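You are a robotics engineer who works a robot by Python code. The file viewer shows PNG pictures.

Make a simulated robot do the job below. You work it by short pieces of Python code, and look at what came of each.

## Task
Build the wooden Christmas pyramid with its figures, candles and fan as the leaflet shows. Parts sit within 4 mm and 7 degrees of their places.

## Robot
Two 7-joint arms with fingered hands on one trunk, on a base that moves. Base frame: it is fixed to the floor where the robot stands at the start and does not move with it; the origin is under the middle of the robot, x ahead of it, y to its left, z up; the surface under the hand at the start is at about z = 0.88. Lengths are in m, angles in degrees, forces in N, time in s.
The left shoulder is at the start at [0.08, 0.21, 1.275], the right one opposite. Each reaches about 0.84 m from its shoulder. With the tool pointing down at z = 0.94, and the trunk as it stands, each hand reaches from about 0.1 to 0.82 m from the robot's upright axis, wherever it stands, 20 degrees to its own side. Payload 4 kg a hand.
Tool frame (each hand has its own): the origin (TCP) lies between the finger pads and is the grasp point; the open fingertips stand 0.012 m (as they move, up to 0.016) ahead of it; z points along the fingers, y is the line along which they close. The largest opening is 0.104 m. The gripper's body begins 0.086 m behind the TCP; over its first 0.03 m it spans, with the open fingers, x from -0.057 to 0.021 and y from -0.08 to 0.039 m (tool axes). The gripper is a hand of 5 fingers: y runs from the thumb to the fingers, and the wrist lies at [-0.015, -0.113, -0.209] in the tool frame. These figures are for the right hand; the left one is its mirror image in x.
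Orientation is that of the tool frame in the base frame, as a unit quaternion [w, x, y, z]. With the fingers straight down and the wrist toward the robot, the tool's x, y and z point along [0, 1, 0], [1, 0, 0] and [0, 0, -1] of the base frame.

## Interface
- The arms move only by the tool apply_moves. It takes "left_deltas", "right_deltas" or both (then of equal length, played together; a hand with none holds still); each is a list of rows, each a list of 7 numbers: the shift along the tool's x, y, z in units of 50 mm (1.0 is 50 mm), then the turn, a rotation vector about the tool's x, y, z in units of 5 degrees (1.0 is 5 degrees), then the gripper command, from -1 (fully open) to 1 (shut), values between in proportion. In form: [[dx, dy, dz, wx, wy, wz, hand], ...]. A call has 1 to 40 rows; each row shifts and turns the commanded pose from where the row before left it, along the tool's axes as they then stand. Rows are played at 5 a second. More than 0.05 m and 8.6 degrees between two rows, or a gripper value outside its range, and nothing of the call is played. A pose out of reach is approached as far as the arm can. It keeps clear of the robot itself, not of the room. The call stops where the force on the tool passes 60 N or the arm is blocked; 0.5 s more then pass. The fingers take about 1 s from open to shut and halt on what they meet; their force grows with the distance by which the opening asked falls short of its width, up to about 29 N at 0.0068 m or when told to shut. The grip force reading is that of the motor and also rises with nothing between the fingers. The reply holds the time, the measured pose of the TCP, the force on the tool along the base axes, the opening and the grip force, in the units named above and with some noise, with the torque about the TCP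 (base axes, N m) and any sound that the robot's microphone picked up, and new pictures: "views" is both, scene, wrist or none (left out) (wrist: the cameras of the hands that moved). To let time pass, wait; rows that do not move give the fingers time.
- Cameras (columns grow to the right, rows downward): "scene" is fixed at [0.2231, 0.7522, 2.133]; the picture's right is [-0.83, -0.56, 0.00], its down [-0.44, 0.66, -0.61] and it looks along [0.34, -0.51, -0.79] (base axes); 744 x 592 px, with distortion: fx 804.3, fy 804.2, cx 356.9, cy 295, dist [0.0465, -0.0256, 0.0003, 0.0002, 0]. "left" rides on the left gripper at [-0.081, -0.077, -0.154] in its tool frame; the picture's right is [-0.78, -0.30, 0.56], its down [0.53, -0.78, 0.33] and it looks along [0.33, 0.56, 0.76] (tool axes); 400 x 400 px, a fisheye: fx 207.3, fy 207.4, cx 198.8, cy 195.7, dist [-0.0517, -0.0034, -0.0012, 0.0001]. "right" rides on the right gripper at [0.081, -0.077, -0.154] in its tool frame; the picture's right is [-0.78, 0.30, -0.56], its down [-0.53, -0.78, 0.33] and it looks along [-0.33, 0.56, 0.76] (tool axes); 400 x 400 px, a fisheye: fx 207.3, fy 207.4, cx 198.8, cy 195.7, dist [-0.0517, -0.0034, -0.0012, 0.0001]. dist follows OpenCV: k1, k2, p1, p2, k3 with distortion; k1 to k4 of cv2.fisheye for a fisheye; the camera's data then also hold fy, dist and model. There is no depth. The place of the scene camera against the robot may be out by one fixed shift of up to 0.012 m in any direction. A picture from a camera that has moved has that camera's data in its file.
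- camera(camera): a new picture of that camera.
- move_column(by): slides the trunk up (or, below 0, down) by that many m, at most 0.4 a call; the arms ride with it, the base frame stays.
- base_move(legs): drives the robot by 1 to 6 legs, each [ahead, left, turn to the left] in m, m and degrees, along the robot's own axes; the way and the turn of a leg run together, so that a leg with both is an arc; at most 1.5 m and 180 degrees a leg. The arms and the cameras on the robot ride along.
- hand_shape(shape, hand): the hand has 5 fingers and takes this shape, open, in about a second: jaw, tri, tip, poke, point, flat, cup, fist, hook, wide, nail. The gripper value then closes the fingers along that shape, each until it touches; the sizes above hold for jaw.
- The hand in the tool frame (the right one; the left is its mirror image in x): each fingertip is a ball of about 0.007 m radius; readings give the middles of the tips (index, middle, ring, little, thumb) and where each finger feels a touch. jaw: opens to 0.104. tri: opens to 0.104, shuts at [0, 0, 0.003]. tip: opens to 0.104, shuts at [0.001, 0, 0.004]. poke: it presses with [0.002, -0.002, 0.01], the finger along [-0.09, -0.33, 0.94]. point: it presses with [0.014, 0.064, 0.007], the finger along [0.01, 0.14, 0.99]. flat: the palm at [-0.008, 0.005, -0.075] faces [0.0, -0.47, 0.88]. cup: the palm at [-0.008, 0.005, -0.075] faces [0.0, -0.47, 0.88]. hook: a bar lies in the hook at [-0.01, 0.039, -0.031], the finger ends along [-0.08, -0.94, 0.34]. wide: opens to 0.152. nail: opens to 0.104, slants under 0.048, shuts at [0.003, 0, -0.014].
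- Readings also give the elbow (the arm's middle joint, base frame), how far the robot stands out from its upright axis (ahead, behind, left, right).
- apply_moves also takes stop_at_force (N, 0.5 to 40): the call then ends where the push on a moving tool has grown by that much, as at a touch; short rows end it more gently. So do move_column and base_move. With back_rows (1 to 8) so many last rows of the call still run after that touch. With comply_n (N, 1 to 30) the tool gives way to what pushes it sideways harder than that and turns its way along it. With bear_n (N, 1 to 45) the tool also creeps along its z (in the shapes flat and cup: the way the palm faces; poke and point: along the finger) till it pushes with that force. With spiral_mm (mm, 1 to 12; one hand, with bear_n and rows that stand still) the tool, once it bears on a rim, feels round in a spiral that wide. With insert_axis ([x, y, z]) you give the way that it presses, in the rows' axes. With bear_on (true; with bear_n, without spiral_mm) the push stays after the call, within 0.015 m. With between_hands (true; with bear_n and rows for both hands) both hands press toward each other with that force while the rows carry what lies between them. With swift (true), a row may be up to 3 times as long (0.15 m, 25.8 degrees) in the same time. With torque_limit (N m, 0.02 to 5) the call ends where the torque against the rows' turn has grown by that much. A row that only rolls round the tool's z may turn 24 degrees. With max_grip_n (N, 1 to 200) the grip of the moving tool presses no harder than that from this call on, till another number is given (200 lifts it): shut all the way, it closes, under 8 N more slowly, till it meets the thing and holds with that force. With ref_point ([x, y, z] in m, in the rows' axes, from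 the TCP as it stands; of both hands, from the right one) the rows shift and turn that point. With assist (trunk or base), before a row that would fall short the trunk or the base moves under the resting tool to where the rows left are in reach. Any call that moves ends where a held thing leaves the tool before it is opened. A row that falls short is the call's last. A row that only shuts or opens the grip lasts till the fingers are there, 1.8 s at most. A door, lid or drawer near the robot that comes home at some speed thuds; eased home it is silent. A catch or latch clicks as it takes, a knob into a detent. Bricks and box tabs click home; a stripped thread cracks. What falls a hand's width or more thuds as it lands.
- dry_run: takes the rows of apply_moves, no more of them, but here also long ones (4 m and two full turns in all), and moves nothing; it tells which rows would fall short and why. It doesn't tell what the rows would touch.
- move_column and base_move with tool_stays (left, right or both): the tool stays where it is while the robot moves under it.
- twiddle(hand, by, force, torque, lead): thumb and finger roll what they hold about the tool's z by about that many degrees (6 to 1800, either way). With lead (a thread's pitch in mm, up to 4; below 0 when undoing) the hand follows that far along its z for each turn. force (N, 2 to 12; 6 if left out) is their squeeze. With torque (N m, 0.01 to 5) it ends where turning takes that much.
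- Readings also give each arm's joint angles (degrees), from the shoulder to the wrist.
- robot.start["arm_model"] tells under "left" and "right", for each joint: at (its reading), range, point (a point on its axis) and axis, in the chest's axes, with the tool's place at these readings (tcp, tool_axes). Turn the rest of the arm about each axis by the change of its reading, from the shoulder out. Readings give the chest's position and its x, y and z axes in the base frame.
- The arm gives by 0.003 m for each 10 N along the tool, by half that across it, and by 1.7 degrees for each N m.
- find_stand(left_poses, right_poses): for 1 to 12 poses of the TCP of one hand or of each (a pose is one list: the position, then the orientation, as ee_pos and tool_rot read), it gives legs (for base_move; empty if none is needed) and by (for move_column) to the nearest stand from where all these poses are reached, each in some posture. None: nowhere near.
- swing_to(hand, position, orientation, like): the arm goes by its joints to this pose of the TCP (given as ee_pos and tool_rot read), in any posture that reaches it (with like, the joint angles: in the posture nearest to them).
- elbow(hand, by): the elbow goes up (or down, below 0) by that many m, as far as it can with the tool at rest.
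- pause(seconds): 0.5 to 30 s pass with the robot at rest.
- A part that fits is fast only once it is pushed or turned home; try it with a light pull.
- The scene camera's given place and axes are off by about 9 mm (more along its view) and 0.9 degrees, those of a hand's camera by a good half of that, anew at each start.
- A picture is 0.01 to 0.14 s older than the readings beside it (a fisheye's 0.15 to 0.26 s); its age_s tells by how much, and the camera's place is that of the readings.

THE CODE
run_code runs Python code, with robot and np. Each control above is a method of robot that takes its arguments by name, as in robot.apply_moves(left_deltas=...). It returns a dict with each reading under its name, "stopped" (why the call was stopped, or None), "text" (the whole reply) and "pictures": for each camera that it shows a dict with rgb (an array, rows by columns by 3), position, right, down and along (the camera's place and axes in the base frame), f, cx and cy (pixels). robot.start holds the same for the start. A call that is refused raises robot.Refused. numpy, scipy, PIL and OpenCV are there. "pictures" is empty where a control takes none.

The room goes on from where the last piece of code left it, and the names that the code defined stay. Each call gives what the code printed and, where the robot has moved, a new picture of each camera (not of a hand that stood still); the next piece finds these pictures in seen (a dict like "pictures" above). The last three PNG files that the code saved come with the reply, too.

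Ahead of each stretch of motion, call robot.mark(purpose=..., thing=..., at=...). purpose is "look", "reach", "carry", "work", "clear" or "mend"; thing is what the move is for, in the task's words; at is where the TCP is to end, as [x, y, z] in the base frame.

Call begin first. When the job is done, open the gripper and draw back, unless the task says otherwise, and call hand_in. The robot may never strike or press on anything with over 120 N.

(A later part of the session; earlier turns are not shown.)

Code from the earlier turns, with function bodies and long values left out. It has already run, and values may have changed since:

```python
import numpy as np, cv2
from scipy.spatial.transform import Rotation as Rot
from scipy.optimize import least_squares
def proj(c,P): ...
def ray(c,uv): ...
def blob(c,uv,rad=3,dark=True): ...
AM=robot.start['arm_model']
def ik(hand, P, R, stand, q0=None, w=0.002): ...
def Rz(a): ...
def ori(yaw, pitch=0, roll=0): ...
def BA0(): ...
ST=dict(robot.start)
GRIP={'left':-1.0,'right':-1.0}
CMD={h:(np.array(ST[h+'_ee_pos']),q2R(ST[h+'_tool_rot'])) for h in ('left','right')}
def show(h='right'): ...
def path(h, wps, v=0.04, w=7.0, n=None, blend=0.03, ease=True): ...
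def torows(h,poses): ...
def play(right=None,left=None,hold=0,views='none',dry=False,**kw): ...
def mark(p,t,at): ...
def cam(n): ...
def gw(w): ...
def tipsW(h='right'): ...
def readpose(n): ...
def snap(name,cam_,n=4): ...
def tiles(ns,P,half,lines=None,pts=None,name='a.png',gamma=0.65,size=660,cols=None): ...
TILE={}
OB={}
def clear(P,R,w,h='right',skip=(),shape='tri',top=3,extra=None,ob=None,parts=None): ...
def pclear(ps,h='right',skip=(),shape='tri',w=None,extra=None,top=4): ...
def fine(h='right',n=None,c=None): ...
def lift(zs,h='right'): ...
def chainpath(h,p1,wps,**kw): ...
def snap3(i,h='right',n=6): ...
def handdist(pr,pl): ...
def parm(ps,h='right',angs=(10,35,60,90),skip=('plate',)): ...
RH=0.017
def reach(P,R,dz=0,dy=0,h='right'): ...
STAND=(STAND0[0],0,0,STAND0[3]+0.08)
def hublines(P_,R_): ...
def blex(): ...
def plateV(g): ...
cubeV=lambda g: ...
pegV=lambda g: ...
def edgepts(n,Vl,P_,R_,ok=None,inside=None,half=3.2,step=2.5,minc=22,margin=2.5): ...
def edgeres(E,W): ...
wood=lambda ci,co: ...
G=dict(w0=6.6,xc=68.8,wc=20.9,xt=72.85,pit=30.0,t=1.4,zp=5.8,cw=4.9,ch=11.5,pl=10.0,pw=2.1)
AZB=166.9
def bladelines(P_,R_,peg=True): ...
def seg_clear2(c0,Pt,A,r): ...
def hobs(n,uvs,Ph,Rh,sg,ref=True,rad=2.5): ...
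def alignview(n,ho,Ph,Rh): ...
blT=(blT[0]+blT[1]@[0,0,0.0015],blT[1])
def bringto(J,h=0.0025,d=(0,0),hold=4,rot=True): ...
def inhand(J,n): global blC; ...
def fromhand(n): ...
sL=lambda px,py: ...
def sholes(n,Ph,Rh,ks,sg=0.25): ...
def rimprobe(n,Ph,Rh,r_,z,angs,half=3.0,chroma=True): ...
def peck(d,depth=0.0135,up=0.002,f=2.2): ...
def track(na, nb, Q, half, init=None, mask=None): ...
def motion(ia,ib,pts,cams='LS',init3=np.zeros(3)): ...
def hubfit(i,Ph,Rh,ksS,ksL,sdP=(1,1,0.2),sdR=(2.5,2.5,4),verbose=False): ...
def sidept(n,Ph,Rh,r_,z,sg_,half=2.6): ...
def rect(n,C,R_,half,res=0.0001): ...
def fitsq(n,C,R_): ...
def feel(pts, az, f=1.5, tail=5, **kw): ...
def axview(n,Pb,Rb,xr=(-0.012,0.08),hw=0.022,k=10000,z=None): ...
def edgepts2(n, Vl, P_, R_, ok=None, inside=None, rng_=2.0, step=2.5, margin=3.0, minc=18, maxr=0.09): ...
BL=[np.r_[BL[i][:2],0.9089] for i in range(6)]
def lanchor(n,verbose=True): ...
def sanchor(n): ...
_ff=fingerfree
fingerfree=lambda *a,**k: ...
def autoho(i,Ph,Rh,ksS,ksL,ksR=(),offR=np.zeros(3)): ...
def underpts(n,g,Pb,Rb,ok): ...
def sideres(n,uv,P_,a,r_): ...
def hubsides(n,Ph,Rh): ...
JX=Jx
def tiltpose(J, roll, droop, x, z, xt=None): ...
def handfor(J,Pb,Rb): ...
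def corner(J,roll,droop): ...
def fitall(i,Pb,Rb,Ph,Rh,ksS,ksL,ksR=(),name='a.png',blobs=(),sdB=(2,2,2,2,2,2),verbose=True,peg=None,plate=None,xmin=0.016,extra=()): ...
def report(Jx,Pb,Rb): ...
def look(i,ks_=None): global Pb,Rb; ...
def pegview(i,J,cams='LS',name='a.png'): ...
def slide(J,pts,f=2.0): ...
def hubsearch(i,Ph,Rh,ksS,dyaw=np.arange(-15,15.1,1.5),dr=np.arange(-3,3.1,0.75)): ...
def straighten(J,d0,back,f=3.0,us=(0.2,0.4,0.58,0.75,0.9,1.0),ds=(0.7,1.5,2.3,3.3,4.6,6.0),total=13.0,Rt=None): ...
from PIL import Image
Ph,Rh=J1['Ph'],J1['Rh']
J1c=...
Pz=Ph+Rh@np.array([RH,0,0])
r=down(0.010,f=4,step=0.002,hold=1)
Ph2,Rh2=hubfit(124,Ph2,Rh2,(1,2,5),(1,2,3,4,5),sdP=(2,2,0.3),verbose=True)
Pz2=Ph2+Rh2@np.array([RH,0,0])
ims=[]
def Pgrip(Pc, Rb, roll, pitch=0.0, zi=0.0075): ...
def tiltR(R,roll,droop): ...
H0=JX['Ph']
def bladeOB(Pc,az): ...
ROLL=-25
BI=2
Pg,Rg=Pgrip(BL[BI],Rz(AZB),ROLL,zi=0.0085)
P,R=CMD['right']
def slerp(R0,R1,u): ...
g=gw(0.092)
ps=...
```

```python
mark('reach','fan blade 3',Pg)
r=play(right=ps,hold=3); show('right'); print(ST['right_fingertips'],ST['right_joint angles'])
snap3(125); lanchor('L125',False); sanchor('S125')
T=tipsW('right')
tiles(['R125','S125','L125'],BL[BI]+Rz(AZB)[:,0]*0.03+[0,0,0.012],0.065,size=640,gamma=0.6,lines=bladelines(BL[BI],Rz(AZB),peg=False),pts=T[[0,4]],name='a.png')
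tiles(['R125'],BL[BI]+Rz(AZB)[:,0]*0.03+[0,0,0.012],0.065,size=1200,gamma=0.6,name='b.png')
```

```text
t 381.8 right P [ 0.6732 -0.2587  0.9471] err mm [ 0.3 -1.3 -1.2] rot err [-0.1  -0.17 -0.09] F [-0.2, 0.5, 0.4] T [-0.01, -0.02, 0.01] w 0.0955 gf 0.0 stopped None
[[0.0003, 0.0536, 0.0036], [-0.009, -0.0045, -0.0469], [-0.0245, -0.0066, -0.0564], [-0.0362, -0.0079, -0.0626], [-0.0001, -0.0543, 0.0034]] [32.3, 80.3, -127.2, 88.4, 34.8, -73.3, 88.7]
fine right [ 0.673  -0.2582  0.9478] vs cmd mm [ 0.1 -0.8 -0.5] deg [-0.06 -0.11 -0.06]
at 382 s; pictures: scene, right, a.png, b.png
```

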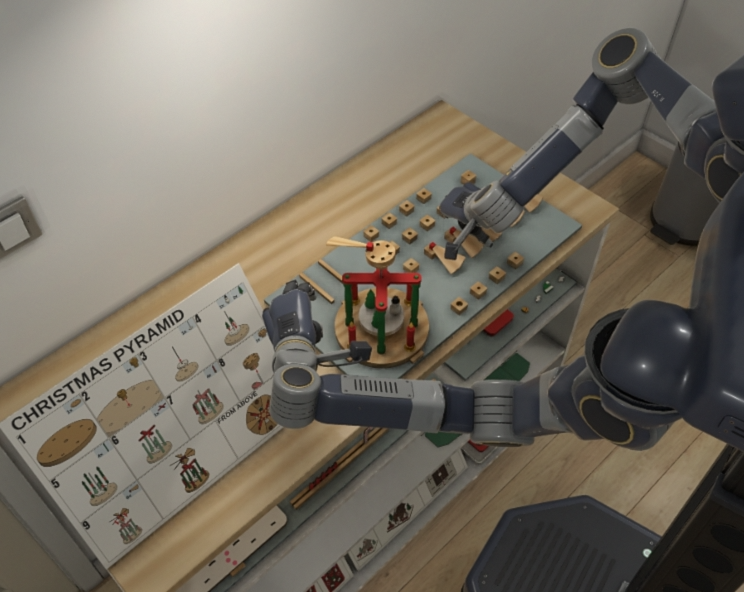

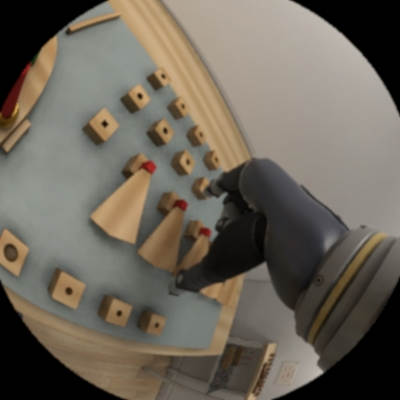

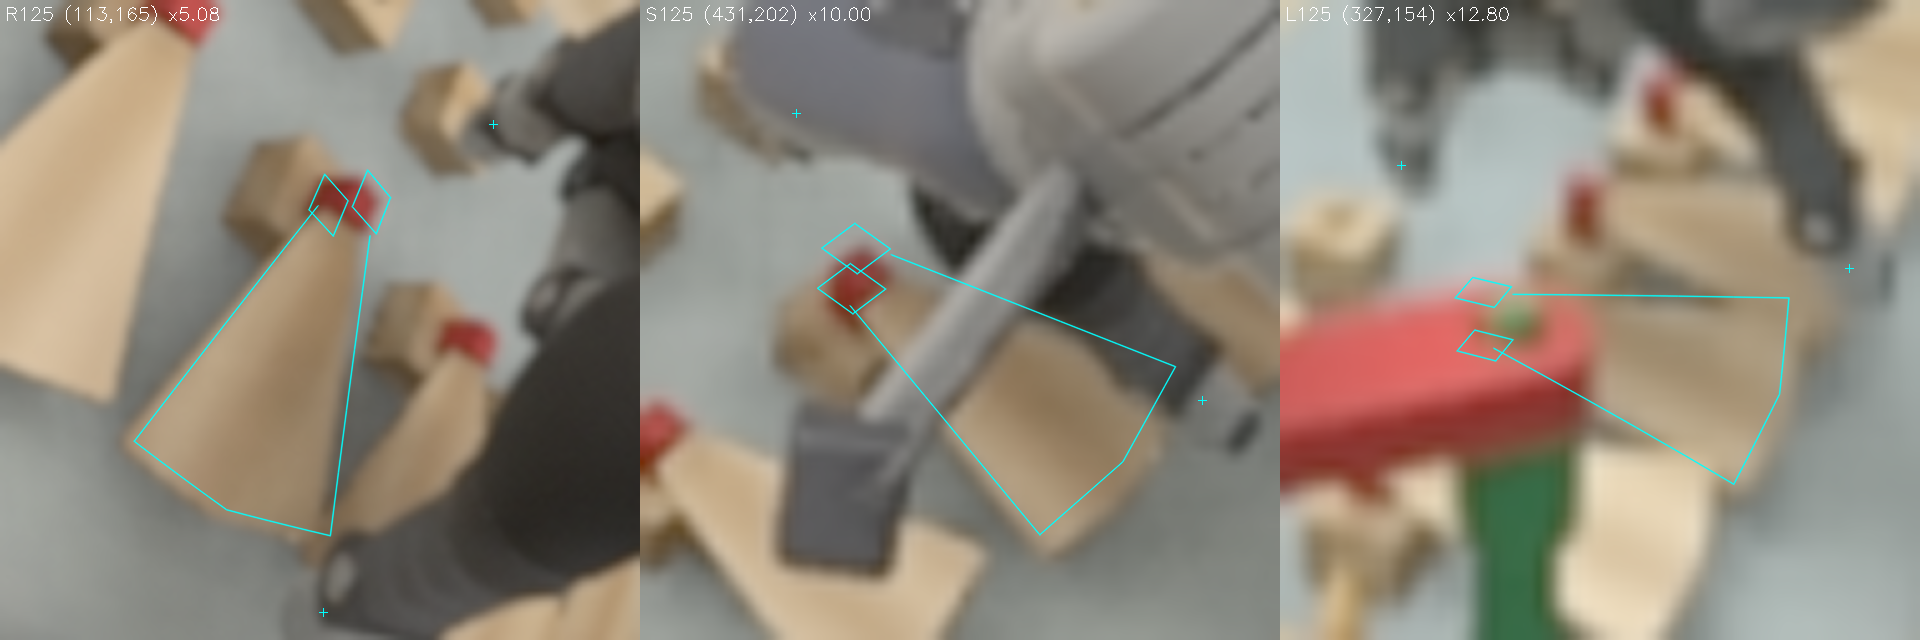

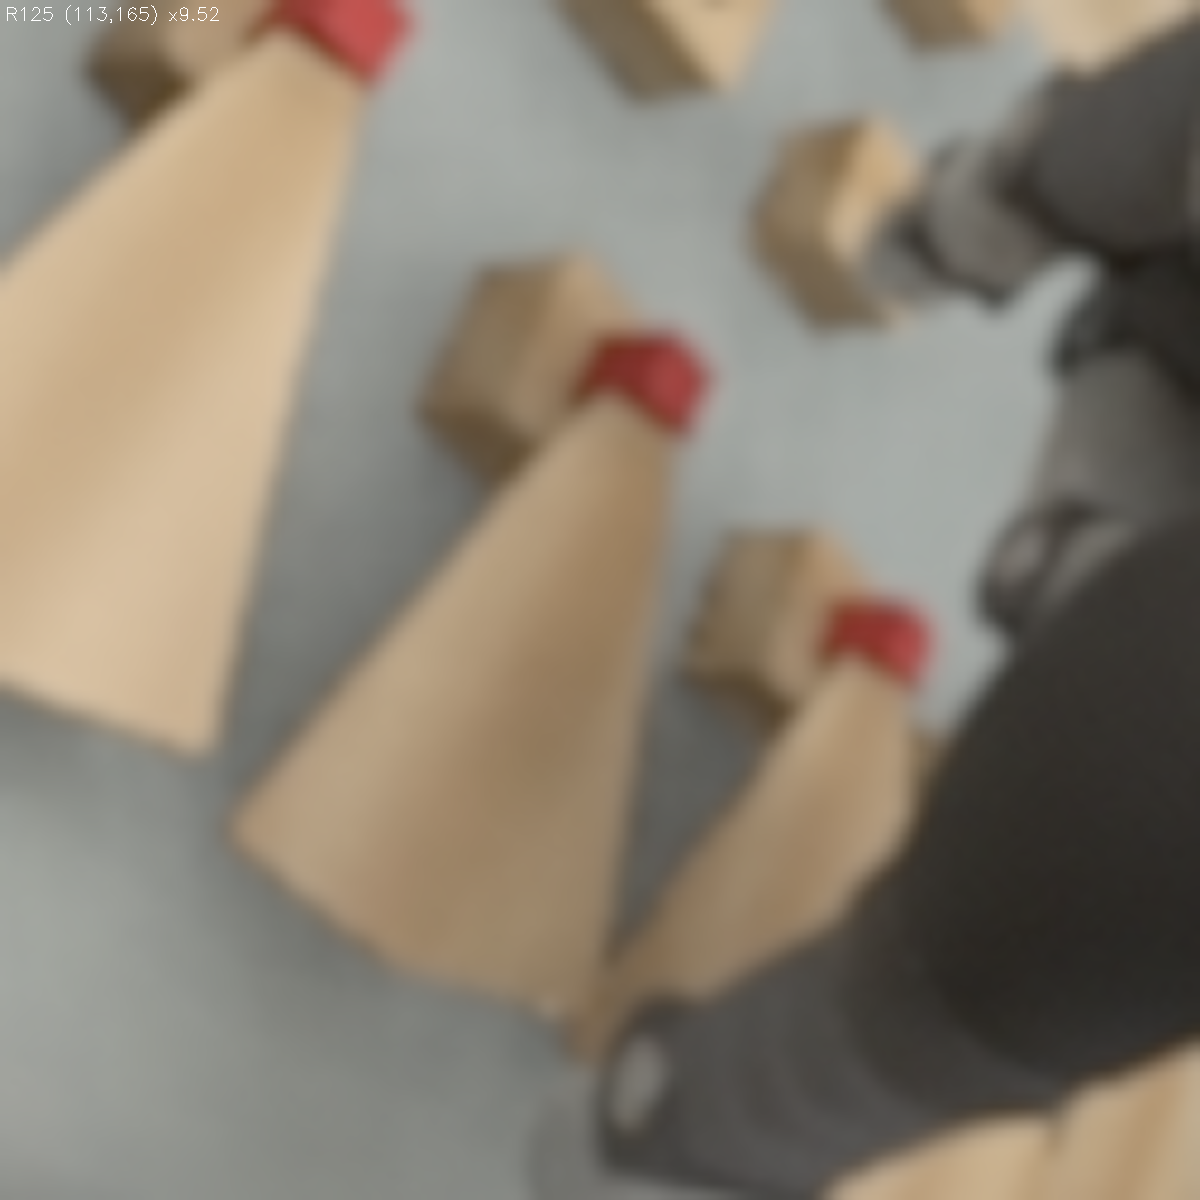

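```python
redany=lambda ci,co:ci[1]/ci[0]<0.6 and co[1]/co[0]>0.7
def bfit(ns,P0,R0,sd=(1.5,1.5,3,2,2,2),Pp=None,Rp=None,cube=(),peg=(),xmin=0.014,its=4,okf=None,inside=wood,name='a.png',draw=True,g=None,half=0.06,plate=None):
    g=g or G; Pp=P0 if Pp is None else Pp; Rp=R0 if Rp is None else Rp; P_,R_=P0,R0; x=np.zeros(6)
    po=lambda x:(Pp+x[:3]*1e-3,Rp@Rot.from_rotvec(np.radians(x[3:6])).as_matrix())
    x=np.r_[(P0-Pp)*1e3,np.degrees(Rot.from_matrix(Rp.T@R0).as_rotvec())]
    for it in range(its):
        P_,R_=po(x); E=[]
        for n in ns:
            okn=(lambda q,w,c:True) if okf is None or n not in okf else okf[n]
            if plate is None or n in plate: E.append((n,'p',plateV(g),edgepts(n,plateV(g),P_,R_,ok=lambda q,w,c:q[0]>xmin and okn(q,w,c),inside=inside,half=4.0 if it<2 else 3.0)))
            if n in cube: E.append((n,'c',cubeV(g),edgepts(n,cubeV(g),P_,R_,ok=okn,inside=redany,half=3.0,margin=1.8,step=1.8)))
            if n in peg: E.append((n,'g',pegV(g),edgepts(n,pegV(g),P_,R_,ok=lambda q,w,c:q[2]<-0.004 and okn(q,w,c),inside=wood,half=2.4,margin=1.5,step=1.5)))
        def res(x):
            p,r_=po(x); return np.concatenate([edgeres(e[3],e[2]@r_.T+p)/(0.3*np.array([k[8] for k in e[3]])*1e3/np.array([k[7] for k in e[3]])) for e in E if e[3]]+[x/np.array(sd)])
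        s=least_squares(res,x,loss='soft_l1'); x=s.x
    P_,R_=po(x); C=np.linalg.inv(s.jac.T@s.jac)
    print('bfit',P_,'d',x.round(1),'sd',np.sqrt(np.diag(C)).round(1),[(e[0],e[1],len(e[3]),round(float(np.median(edgeres(e[3],e[2]@R_.T+P_))),2),round(float(np.std(edgeres(e[3],e[2]@R_.T+P_))),2)) for e in E if e[3]])
    if draw:
        ims=[]
        for n in ns:
            tiles([n],P_+R_@[0.03,0,0.002],half,size=1800//max(2,len(ns)),gamma=0.6,lines=bladelines(P_,R_),name=name); a=np.array(Image.open(name)).copy()
            for e in E:
                if e[0]==n:
                    for k in e[3]:
                        u=TILE[n]; c0=inv_tile(n,k[6]); cv2.circle(a,tuple(np.round(c0).astype(int)),2,(255,0,255),-1)
            ims.append(a)
        Image.fromarray(np.hstack(ims)).save(name)
    return P_,R_
def inv_tile(n,m):
    u=TILE[n]; a=np.array(u(0,0)); b=np.array(u(100,100)); return (np.array(m)-a)/(b-a)*100
Pq,Rq=bfit(['R125'],BL[2]-[0,0,0.003],Rz(AZB),cube=['R125'],Pp=BL[2],name='a.png')
Pq2,Rq2=bfit(['R125'],BL[1]-[0,0,0.003],Rz(AZB),cube=['R125'],Pp=BL[1],name='b.png',half=0.07)
```

```text
bfit [ 0.705  -0.2656  0.9076] d [-1.   0.3 -1.3 -2.8  1.3  0.2] sd [0.3 0.7 0.5 1.7 0.7 0.6] [('R125', 'p', 52, 0.01, 0.32), ('R125', 'c', 13, -0.3, 0.59)]
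bfit [ 0.7179 -0.2071  0.9078] d [-1.3  0.5 -1.1 -1.1  0.8 -0.1] sd [0.2 0.2 0.2 1.2 0.3 0.2] [('R125', 'p', 64, -0.0, 0.12), ('R125', 'c', 13, 0.04, 0.4)]
at 382 s; pictures: a.png, b.png
```

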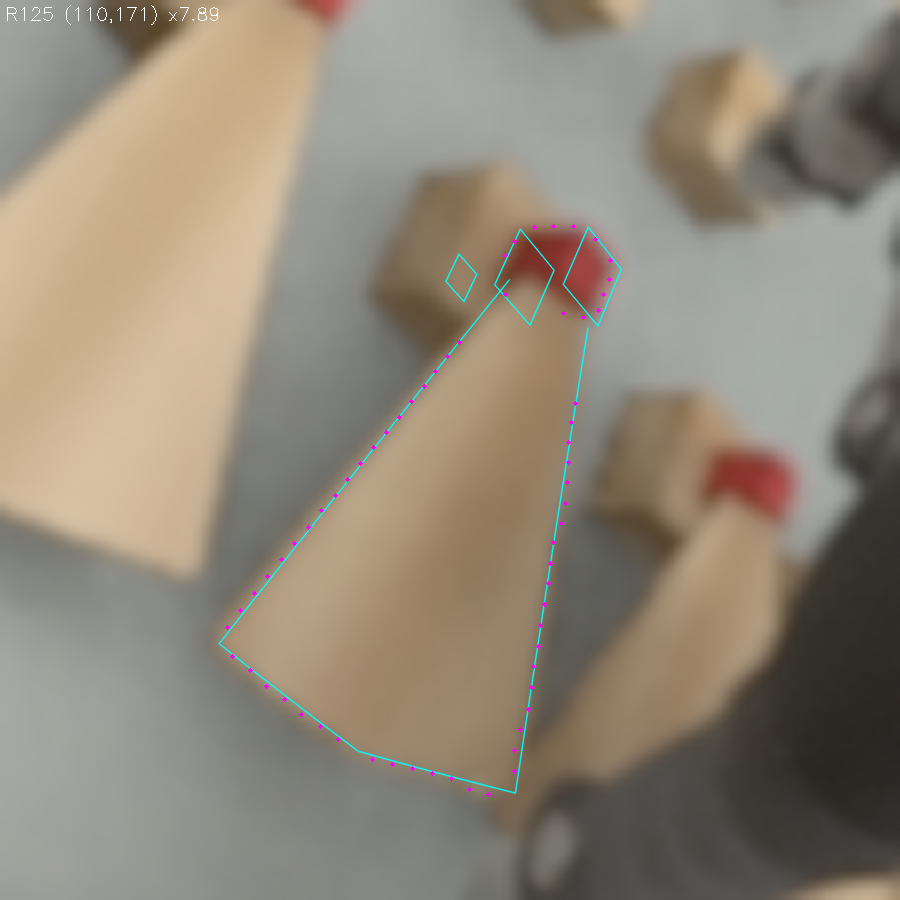

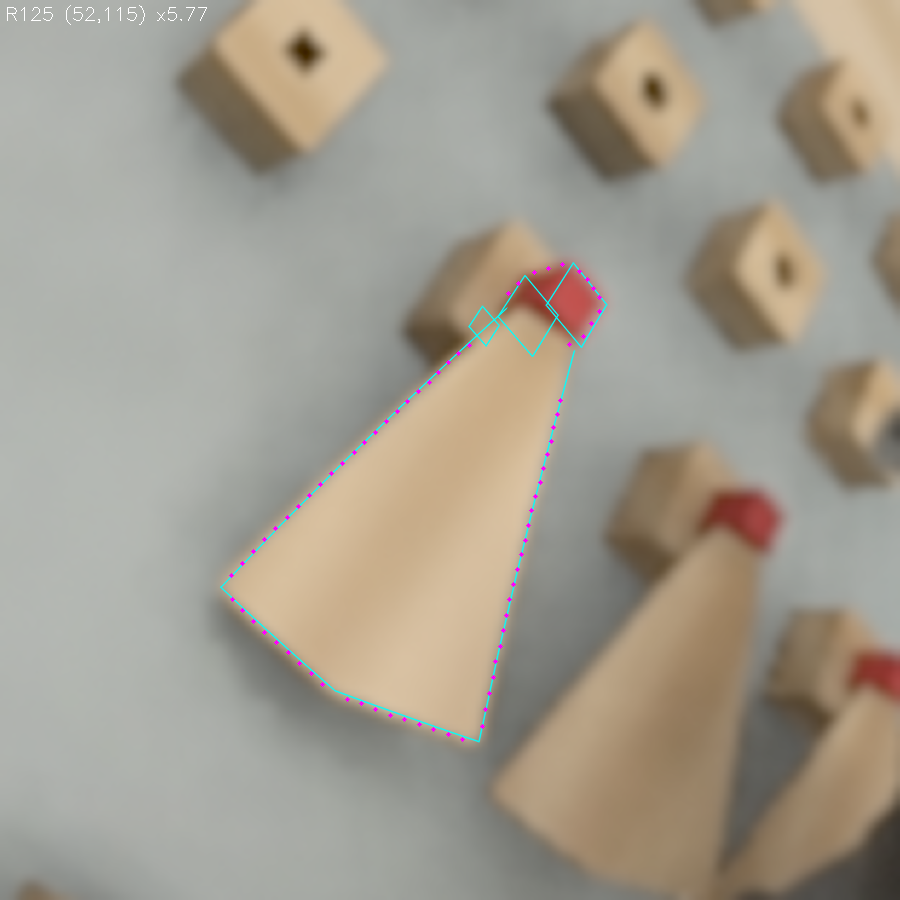

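```python
c=cam('R125'); print(blT[0], blT[1].round(2))
u=blob(c,proj(c,BL[0]-[0,0,0.002])[0],3.0); r_=ray(c,u); print(u,proj(c,BL[0]))
for z in (0.904,0.905,0.906,0.907,0.908,0.909): print(z,((c['position']+r_*(z-c['position'][2])/r_[2]-BL[0])*1000).round(1))
def standlines(P_,z,s=0.011,h=0.016):
    V=np.array([[-s,-s,0],[s,-s,0],[s,s,0],[-s,s,0],[-s,-s,0]])@Rz(AZB).T+[P_[0],P_[1],z]; return [V,V-[0,0,h]]
L_=standlines(Pq,0.9076)+standlines(Pq2,0.9076)+standlines(2*Pq2-Pq,0.9076)
tiles(['R125'],Pq2,0.065,size=1400,gamma=0.6,lines=L_,name='a.png')
```

```text
[-0.0014 -0.0001  0.0137] [[ 0.99 -0.    0.14]
 [-0.   -1.   -0.  ]
 [ 0.14  0.   -0.99]]
[104.2696 123.4962] [[105.8841 122.6345]]
0.904 [ 1.7 -0.5 -4.9]
0.905 [ 0.9 -0.2 -3.9]
0.906 [ 0.2  0.1 -2.9]
0.907 [-0.5  0.4 -1.9]
0.908 [-1.2  0.7 -0.9]
0.909 [-1.9  1.   0.1]
at 382 s; pictures: a.png
```

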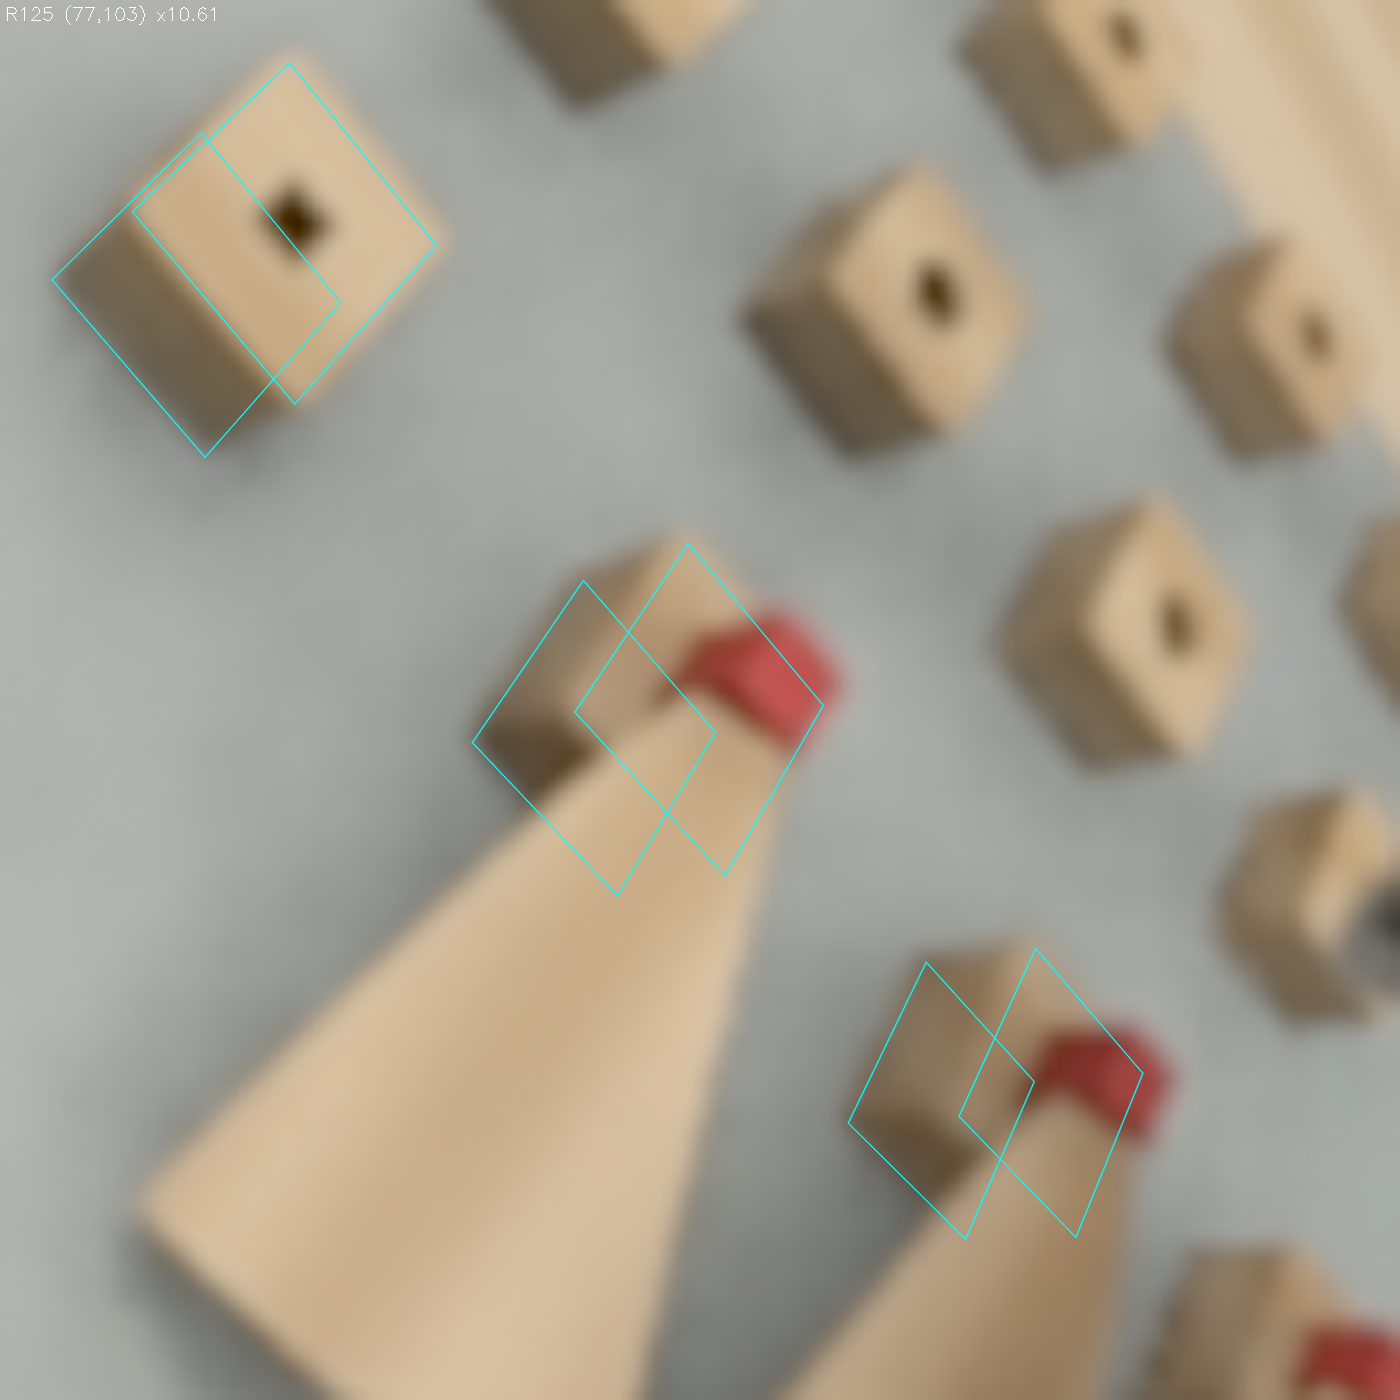

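```python
def Pgrip2(Pc,Rb,roll,zi=0.0095,zt=0.0062):
    # index ball centre behind the cube, thumb ball centre before the tip
    a=Pc+Rb@np.array([-0.012,0,zi]); b=Pc+Rb@np.array([0.08015,0,zt]); d=a-b
    yaw=np.degrees(np.arctan2(d[1],d[0])); pit=np.degrees(np.arcsin(d[2]/np.linalg.norm(d)))
    for s_ in (1,-1):
        R=ori(yaw,s_*pit,roll)
        if abs(R[2,1]-np.sin(np.radians(pit)))<1e-3: break
    return (a+b)/2-R@np.array([0.0001,0,0.0035]),R
Rq_=Rz(AZB+0.1)@Rot.from_rotvec(np.radians([0,1.2,0])).as_matrix()
Pg,Rg=Pgrip2(Pq,Rq_,ROLL); print(Pg,Rg.round(3))
mark('reach','fan blade 3',Pg)
P,R=CMD['right']; g=gw(0.088)
ps=[(P+(Pg-P)*np.array([min(1,1.6*u),min(1,1.6*u),u]),slerp(R,Rg,min(1,1.6*u)),GRIP['right']+(g-GRIP['right'])*u) for u in (0.2,0.5,0.75,0.92,1.0)]
r=play(right=ps,hold=3,stop_at_force=3); show('right'); print(ST['right_fingertips'])
snap('R126','right',6); fine('right','R126')
Pq3,Rq3=bfit(['R126'],Pq,Rq_,cube=['R126'],name='a.png',sd=(1,1,1,2,1.5,1))
T=tipsW('right'); print('tips in blade frame',((T[[0,4]]-Pq3)@Rq3*1000).round(1))
```

```text
[ 0.6717 -0.2565  0.9179] [[ 0.227  0.973 -0.045]
 [ 0.878 -0.225 -0.423]
 [-0.422  0.057 -0.905]]
t 383.9 right P [ 0.6713 -0.2557  0.918 ] err mm [-0.4  0.8  0.1] rot err [ 0.14  0.22 -0.15] F [0.4, -0.9, 0.0] T [-0.01, -0.01, 0.0] w 0.0896 gf 0.1 stopped None
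[[0.0001, 0.0511, 0.0042], [-0.009, -0.0045, -0.0469], [-0.0246, -0.0072, -0.0551], [-0.0362, -0.0083, -0.0616], [0.0005, -0.0527, 0.0032]]
fine right [ 0.672  -0.2565  0.9188] vs cmd mm [0.2 0.  0.9] deg [ 0.14  0.14 -0.1 ]
bfit [ 0.7049 -0.2668  0.9072] d [-0.1 -1.2 -0.4 -2.2 -0.5  0.2] sd [0.4 0.9 0.5 1.7 0.6 0.6] [('R126', 'p', 34, -0.05, 0.44), ('R126', 'c', 12, -0.26, 0.46)]
tips in blade frame [[-17.   -1.2  10.3]
 [ 86.7  -2.5   6.7]]
at 384 s; pictures: scene, right, a.png
```

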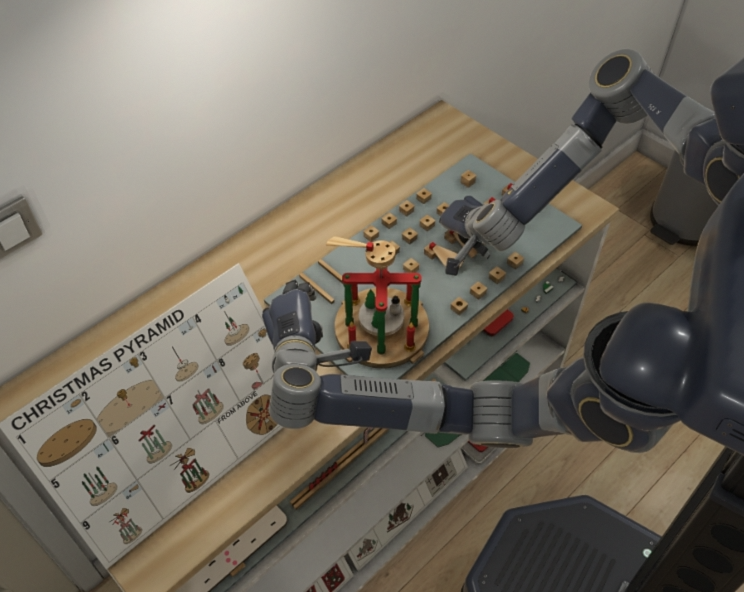

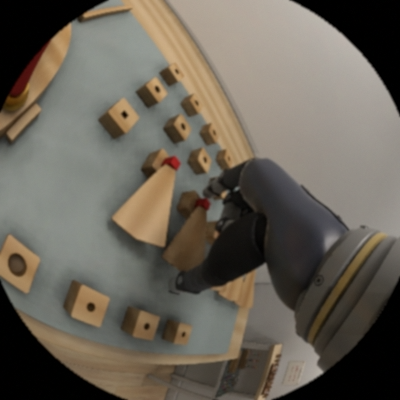

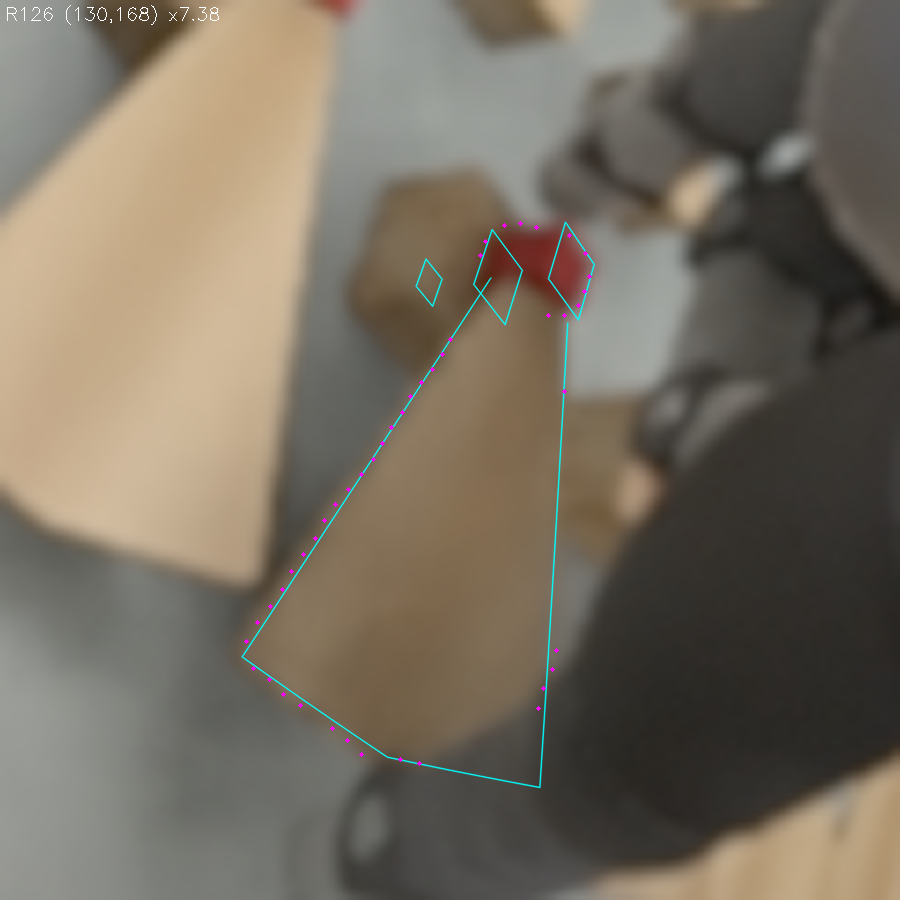

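```python
P,R=CMD['right']; d=Rq3@np.array([-0.0004,0.0008,-0.0008])
ps=[(P+d*0.7,R,gw(0.084)),(P+d,R,gw(0.081)),(P+d,R,1.0)]
r=play(right=ps,hold=2,max_grip_n=7.5); show('right'); print(ST['right_fingertips'],ST['right_touch'])
snap('R127','right',6); fine('right','R127')
Pq4,Rq4=bfit(['R127'],Pq,Rq_,cube=['R127'],name='a.png',sd=(1,1,1,2,1.5,1),okf={'R127':_ff()})
T=tipsW('right'); print('tips in blade frame',((T[[0,4]]-Pq4)@Rq4*1000).round(1))
```

```text
t 386.1 right P [ 0.673  -0.2555  0.9189] err mm [0.8 1.8 0.9] rot err [-0.01  0.09 -0.05] F [1.3, -0.7, -0.2] T [-0.01, -0.03, 0.02] w 0.0879 gf 7.4 stopped None
[[-0.0003, 0.0453, 0.0053], [-0.0093, -0.0022, -0.059], [-0.0256, -0.005, -0.0656], [-0.0364, -0.0053, -0.0713], [0.0005, -0.0454, 0.0046]] [[0.0002, 0.0396, 0.0028], None, None, None, [0.0014, -0.039, 0.0029]]
fine right [ 0.6731 -0.2567  0.919 ] vs cmd mm [0.9 0.6 1. ] deg [-0.02  0.02  0.02]
bfit [ 0.7054 -0.2661  0.9087] d [ 0.4 -0.5  1.1  1.9 -1.9 -0.3] sd [0.5 0.9 0.6 1.8 0.7 0.6] [('R127', 'p', 31, -0.17, 0.62), ('R127', 'c', 7, -0.33, 0.47)]
tips in blade frame [[-11.8   0.8   8.2]
 [ 78.7   0.    2.6]]
at 386 s; pictures: scene, a.png
```

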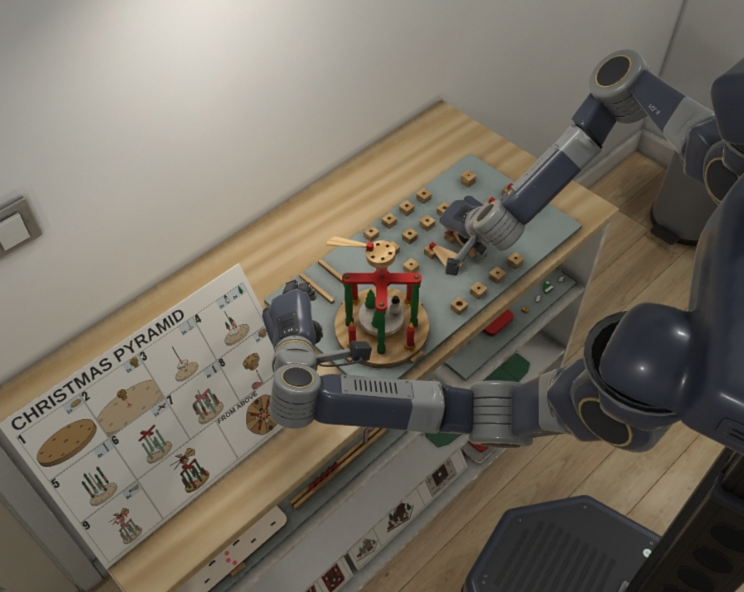

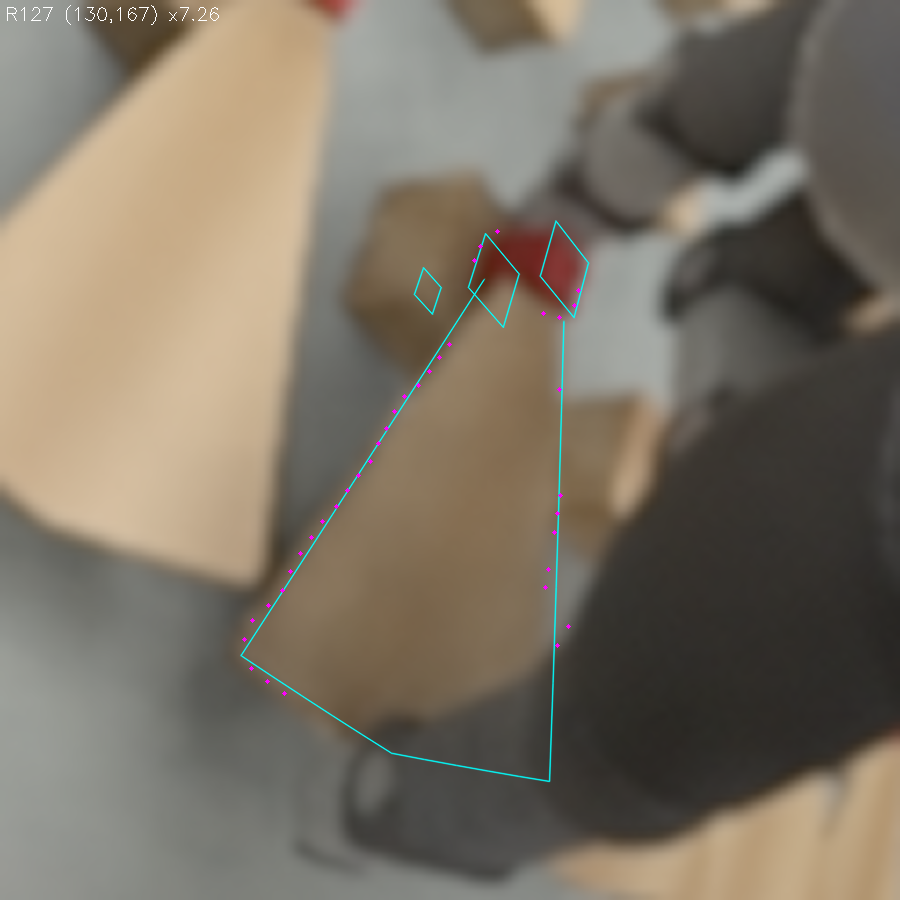

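```python
P,R=CMD['right']
mark('carry','fan blade 3',P+[0,0,0.06])
ps=lift([0.002,0.006,0.011,0.018,0.03,0.045,0.056,0.06])
print(pclear(ps,'right',shape='tip',w=0.078,skip=('blade3',)))
r=play(right=ps,hold=2,max_grip_n=9); show('right'); print(ST['right_fingertips'],ST['right_touch'])
snap3(128); lanchor('L128',False); sanchor('S128')
Pn=Pq+CMD['right'][0]-P
Pq5,Rq5=bfit(['R128'],Pn,Rq_,cube=['R128'],peg=['R128'],name='a.png',sd=(1.5,1.5,1.5,3,2,2),okf={'R128':_ff()})
T=tipsW('right'); print('tips in blade frame',((T[[0,4]]-Pq5)@Rq5*1000).round(1))
tiles(['R128','S128','L128'],Pn+Rq_@[0.03,0,0],0.06,size=640,gamma=0.6,name='b.png')
```

```text
[(17.5, 'table', 'thumb', 0), (21.3, 'blade2', 'thumb', 0), (34.1, 'blade4', 'thumb', 0), (37.1, 'cross', 'camera', 0)]
t 388.2 right P [ 0.6711 -0.2585  0.9783] err mm [-2.  -1.8 -0.7] rot err [ 0.01  0.07 -0.07] F [0.2, -0.3, -0.4] T [-0.01, 0.02, -0.02] w 0.0773 gf 9.2 stopped None
[[0.0, 0.0428, 0.0039], [-0.0093, -0.0022, -0.059], [-0.0254, -0.0045, -0.0659], [-0.0364, -0.0053, -0.0713], [0.0002, -0.0466, 0.0037]] [[0.0003, 0.0382, 0.0039], None, None, None, [0.0009, -0.0402, 0.0027]]
fine right [ 0.6709 -0.2588  0.978 ] vs cmd mm [-2.2 -2.1 -1. ] deg [-0.   -0.03 -0.12]
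bfit [ 0.7039 -0.2699  0.9675] d [ 1.2 -2.2  0.9 -1.   2.   2. ] sd [0.6 1.2 0.7 1.8 0.9 1. ] [('R128', 'p', 32, -0.09, 0.53), ('R128', 'c', 8, -0.18, 0.82), ('R128', 'g', 8, -0.15, 0.36)]
tips in blade frame [[-8.8 -1.4  8.8]
 [80.6 -5.1  9.1]]
at 388 s; pictures: scene, right, a.png, b.png
```

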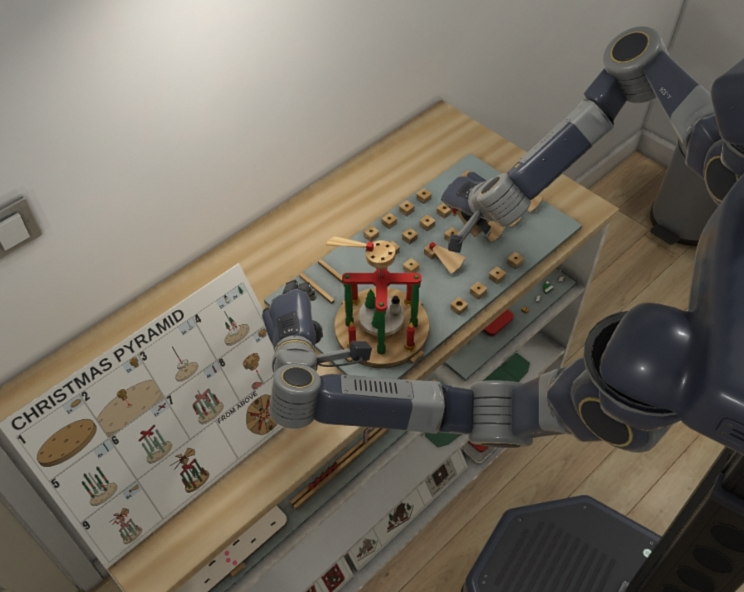

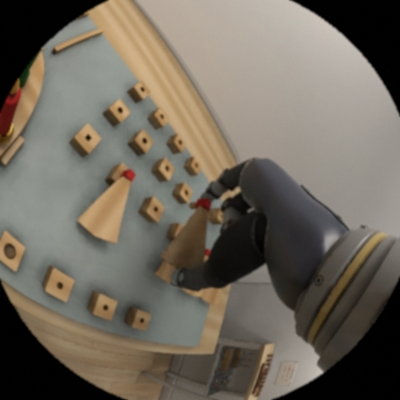

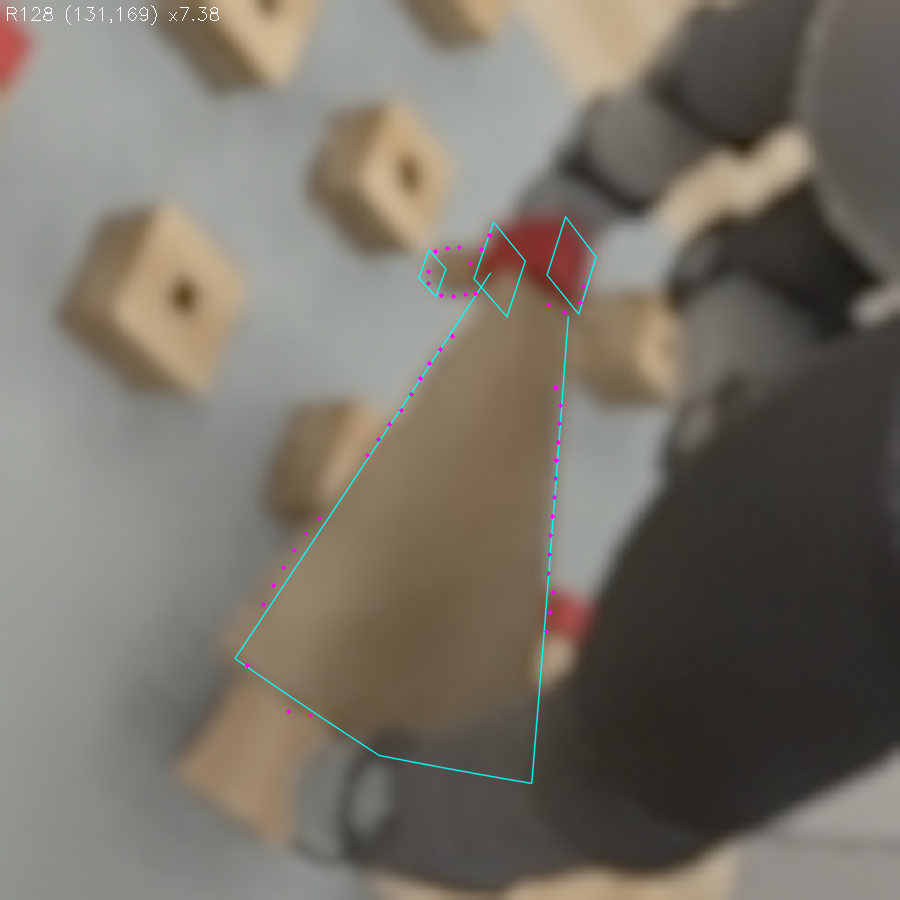

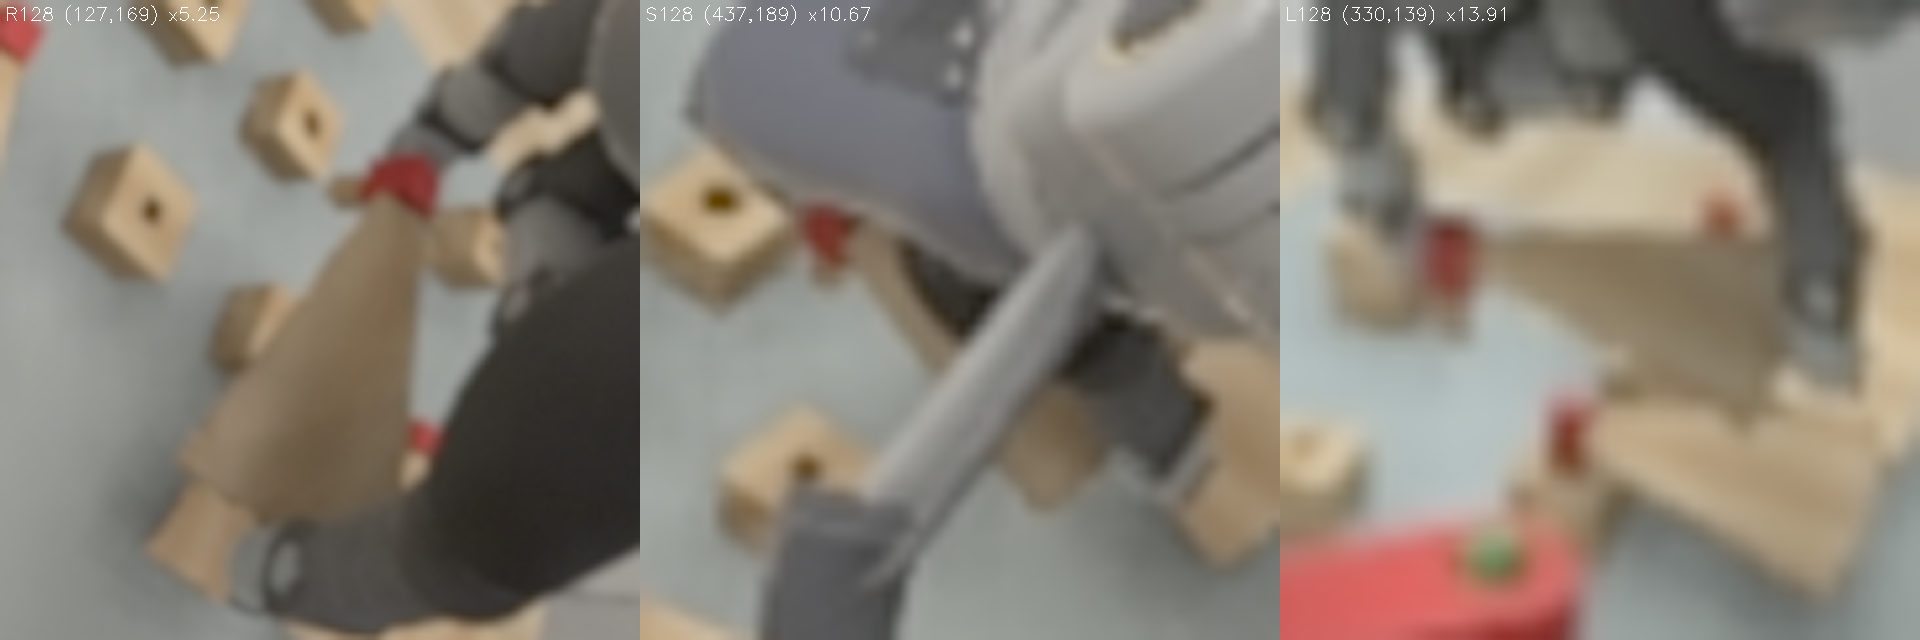

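```python
Ph,Rh=hubsearch(128,Ph2,Rh2,(1,2,3,4,5),dr=np.arange(-4,4.1,1),dyaw=np.arange(-6,6.1,1.5))
Ph,Rh=hubfit(128,Ph,Rh,(1,2,3,4,5),(1,2,3,4,5),sdP=(2,2,0.3),verbose=True); HUB=(Ph,Rh)
P,R=CMD['right']; P0_,R0_=readpose('R127')
blT=(R0_.T@(Pq-P0_)+[0,-0.0013,-0.0005],R0_.T@Rq_); print(blT[0], R.T@(Pq5-P))
def holepose(k,H=None):
    Ph,Rh=H or HUB; Rk=Rh@Rz(60*k); return dict(Hk=Ph+Rk@[RH,0,0],Rk=Rk)
def handat(Pb_,Rb_): Rn=Rb_@blT[1].T; return Pb_-Rn@blT[0],Rn
K=5; RO,DR=10,-9
Jh=holepose(K); Pt,Rt_=handat(*tiltpose(Jh,RO,DR,2.775,9)); print(Pt,reach(Pt,Rt_))
Rm1=slerp(R,Rt_,0.3); Rm2=slerp(R,Rt_,0.8)
ps=path('right',[(P+[0.005,-0.01,0.09],slerp(R,Rt_,0.12)),(np.array([0.71,-0.20,1.17]),slerp(R,Rt_,0.5)),(Pt+[0,-0.015,0.035],slerp(R,Rt_,0.96)),(Pt,Rt_)],v=0.035,w=7.5,blend=0.03)
print(len(ps),pclear(ps,'right',shape='tip',w=0.078,skip=('blade3',),extra=blex(),top=7),parm(ps,'right'),min(handdist(ps,[CMD['left']])))
print(robot.dry_run(right_deltas=torows('right',ps))['text'])
```

```text
feat [0.7036 0.0085 1.1107] shift [-0.32  0.14  0.6 ] yaw 16.7 tilt [3.27 0.95] ext [] sd [0.18 0.29 0.31 0.61 0.42 0.39] res [ 0.9  0.6 -0.4 -0.  -0.9 -0.7  1.   0.4  0.4 -1.9  0.9  1.8  0.3 -1.3  0.3  0.5  0.7  1.3 -1.1  0.3 -1.3  2.3 -2.2 -1.8 -2.  -2.7  0.5  0.3  0.4  0.6]
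[0.0042 0.0311 0.0121] [0.0023 0.0341 0.0126]
[ 0.7375 -0.0256  1.1469] (np.float64(38.41929394913288), array([ 23.6234,  82.1224, -79.3419,  58.8646, -62.9785,  76.5807,  62.1822]))
23 [(6.8, 'fan17', 'held', 22), (10.7, 'hub', 'held', 22), (24.5, 'spindle', 'held', 22), (44.0, 'blade2', 'held', 0), (54.5, 'blade4', 'thumb', 0), (59.1, 'cross', 'camera', 0), (62.3, 'p_nr', 'camera', 0)] (118, 'table', 10, 0) 127
every row is in reach
right fingertips at the last pose, as now bent (base frame): [[0.708, 0.007, 1.138], [0.718, -0.038, 1.201], [0.726, -0.032, 1.215], [0.731, -0.027, 1.226], [0.772, -0.053, 1.147]]
at 388 s; pictures: scene
```

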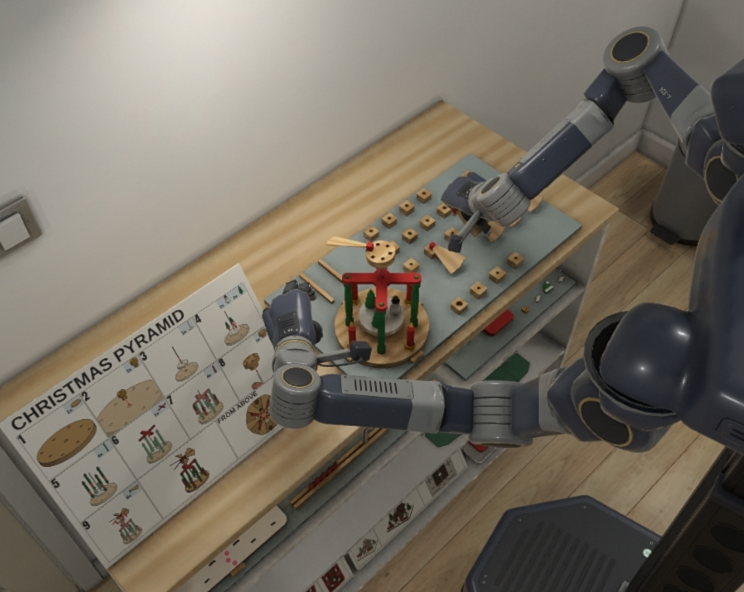

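```python
Pf,Rf=handat(Jh['Hk'],Jh['Rk'])
ps2=chainpath('right',ps,[(Pf,Rf)],v=0.01,w=3)
txt=robot.dry_run(right_deltas=torows('right',ps2))['text']; print(txt)
q=np.array(ST['right_joint angles']); print(AM['right']['range'])
for i,(p,r_,g) in enumerate(ps2):
    q,e1,e2,m=ik('right',p,r_,STAND,q)
    if i%4==0 or i==len(ps2)-1: print(i,q.round(0),round(e1*1000,1),round(m))
```

```text
every row is in reach
right fingertips at the last pose, as now bent (base frame): [[0.708, 0.007, 1.119], [0.733, -0.037, 1.178], [0.743, -0.03, 1.19], [0.751, -0.025, 1.199], [0.772, -0.054, 1.113]]
[[-107.0, 107.0], [-66.0, 124.0], [-147.0, 147.0], [2.0, 147.0], [-164.0, 164.0], [-115.0, 115.0], [-172.0, 172.0]]
0 [-49.  19.  50.  96. -41. -69.  -1.] 0.0 46
4 [-54.  40.  71. 110. -27. -72. -57.] 0.0 37
8 [ -49.   65.   80.  110.  -25.  -85. -105.] 0.0 30
12 [ -43.   83.   84.  101.  -36.  -99. -135.] 0.0 16
16 [ -40.   91.   89.   86.  -46. -106. -153.] 0.0 9
20 [ -35.   95.   95.   64.  -58. -109. -165.] 0.0 6
24 [ -33.   90.   96.   55.  -56. -109. -165.] 0.0 6
28 [ -26.   89.  101.   41.  -61. -109. -155.] 0.0 6
29 [ -25.   89.  101.   40.  -60. -109. -154.] 0.0 6
at 388 s; pictures: scene
```

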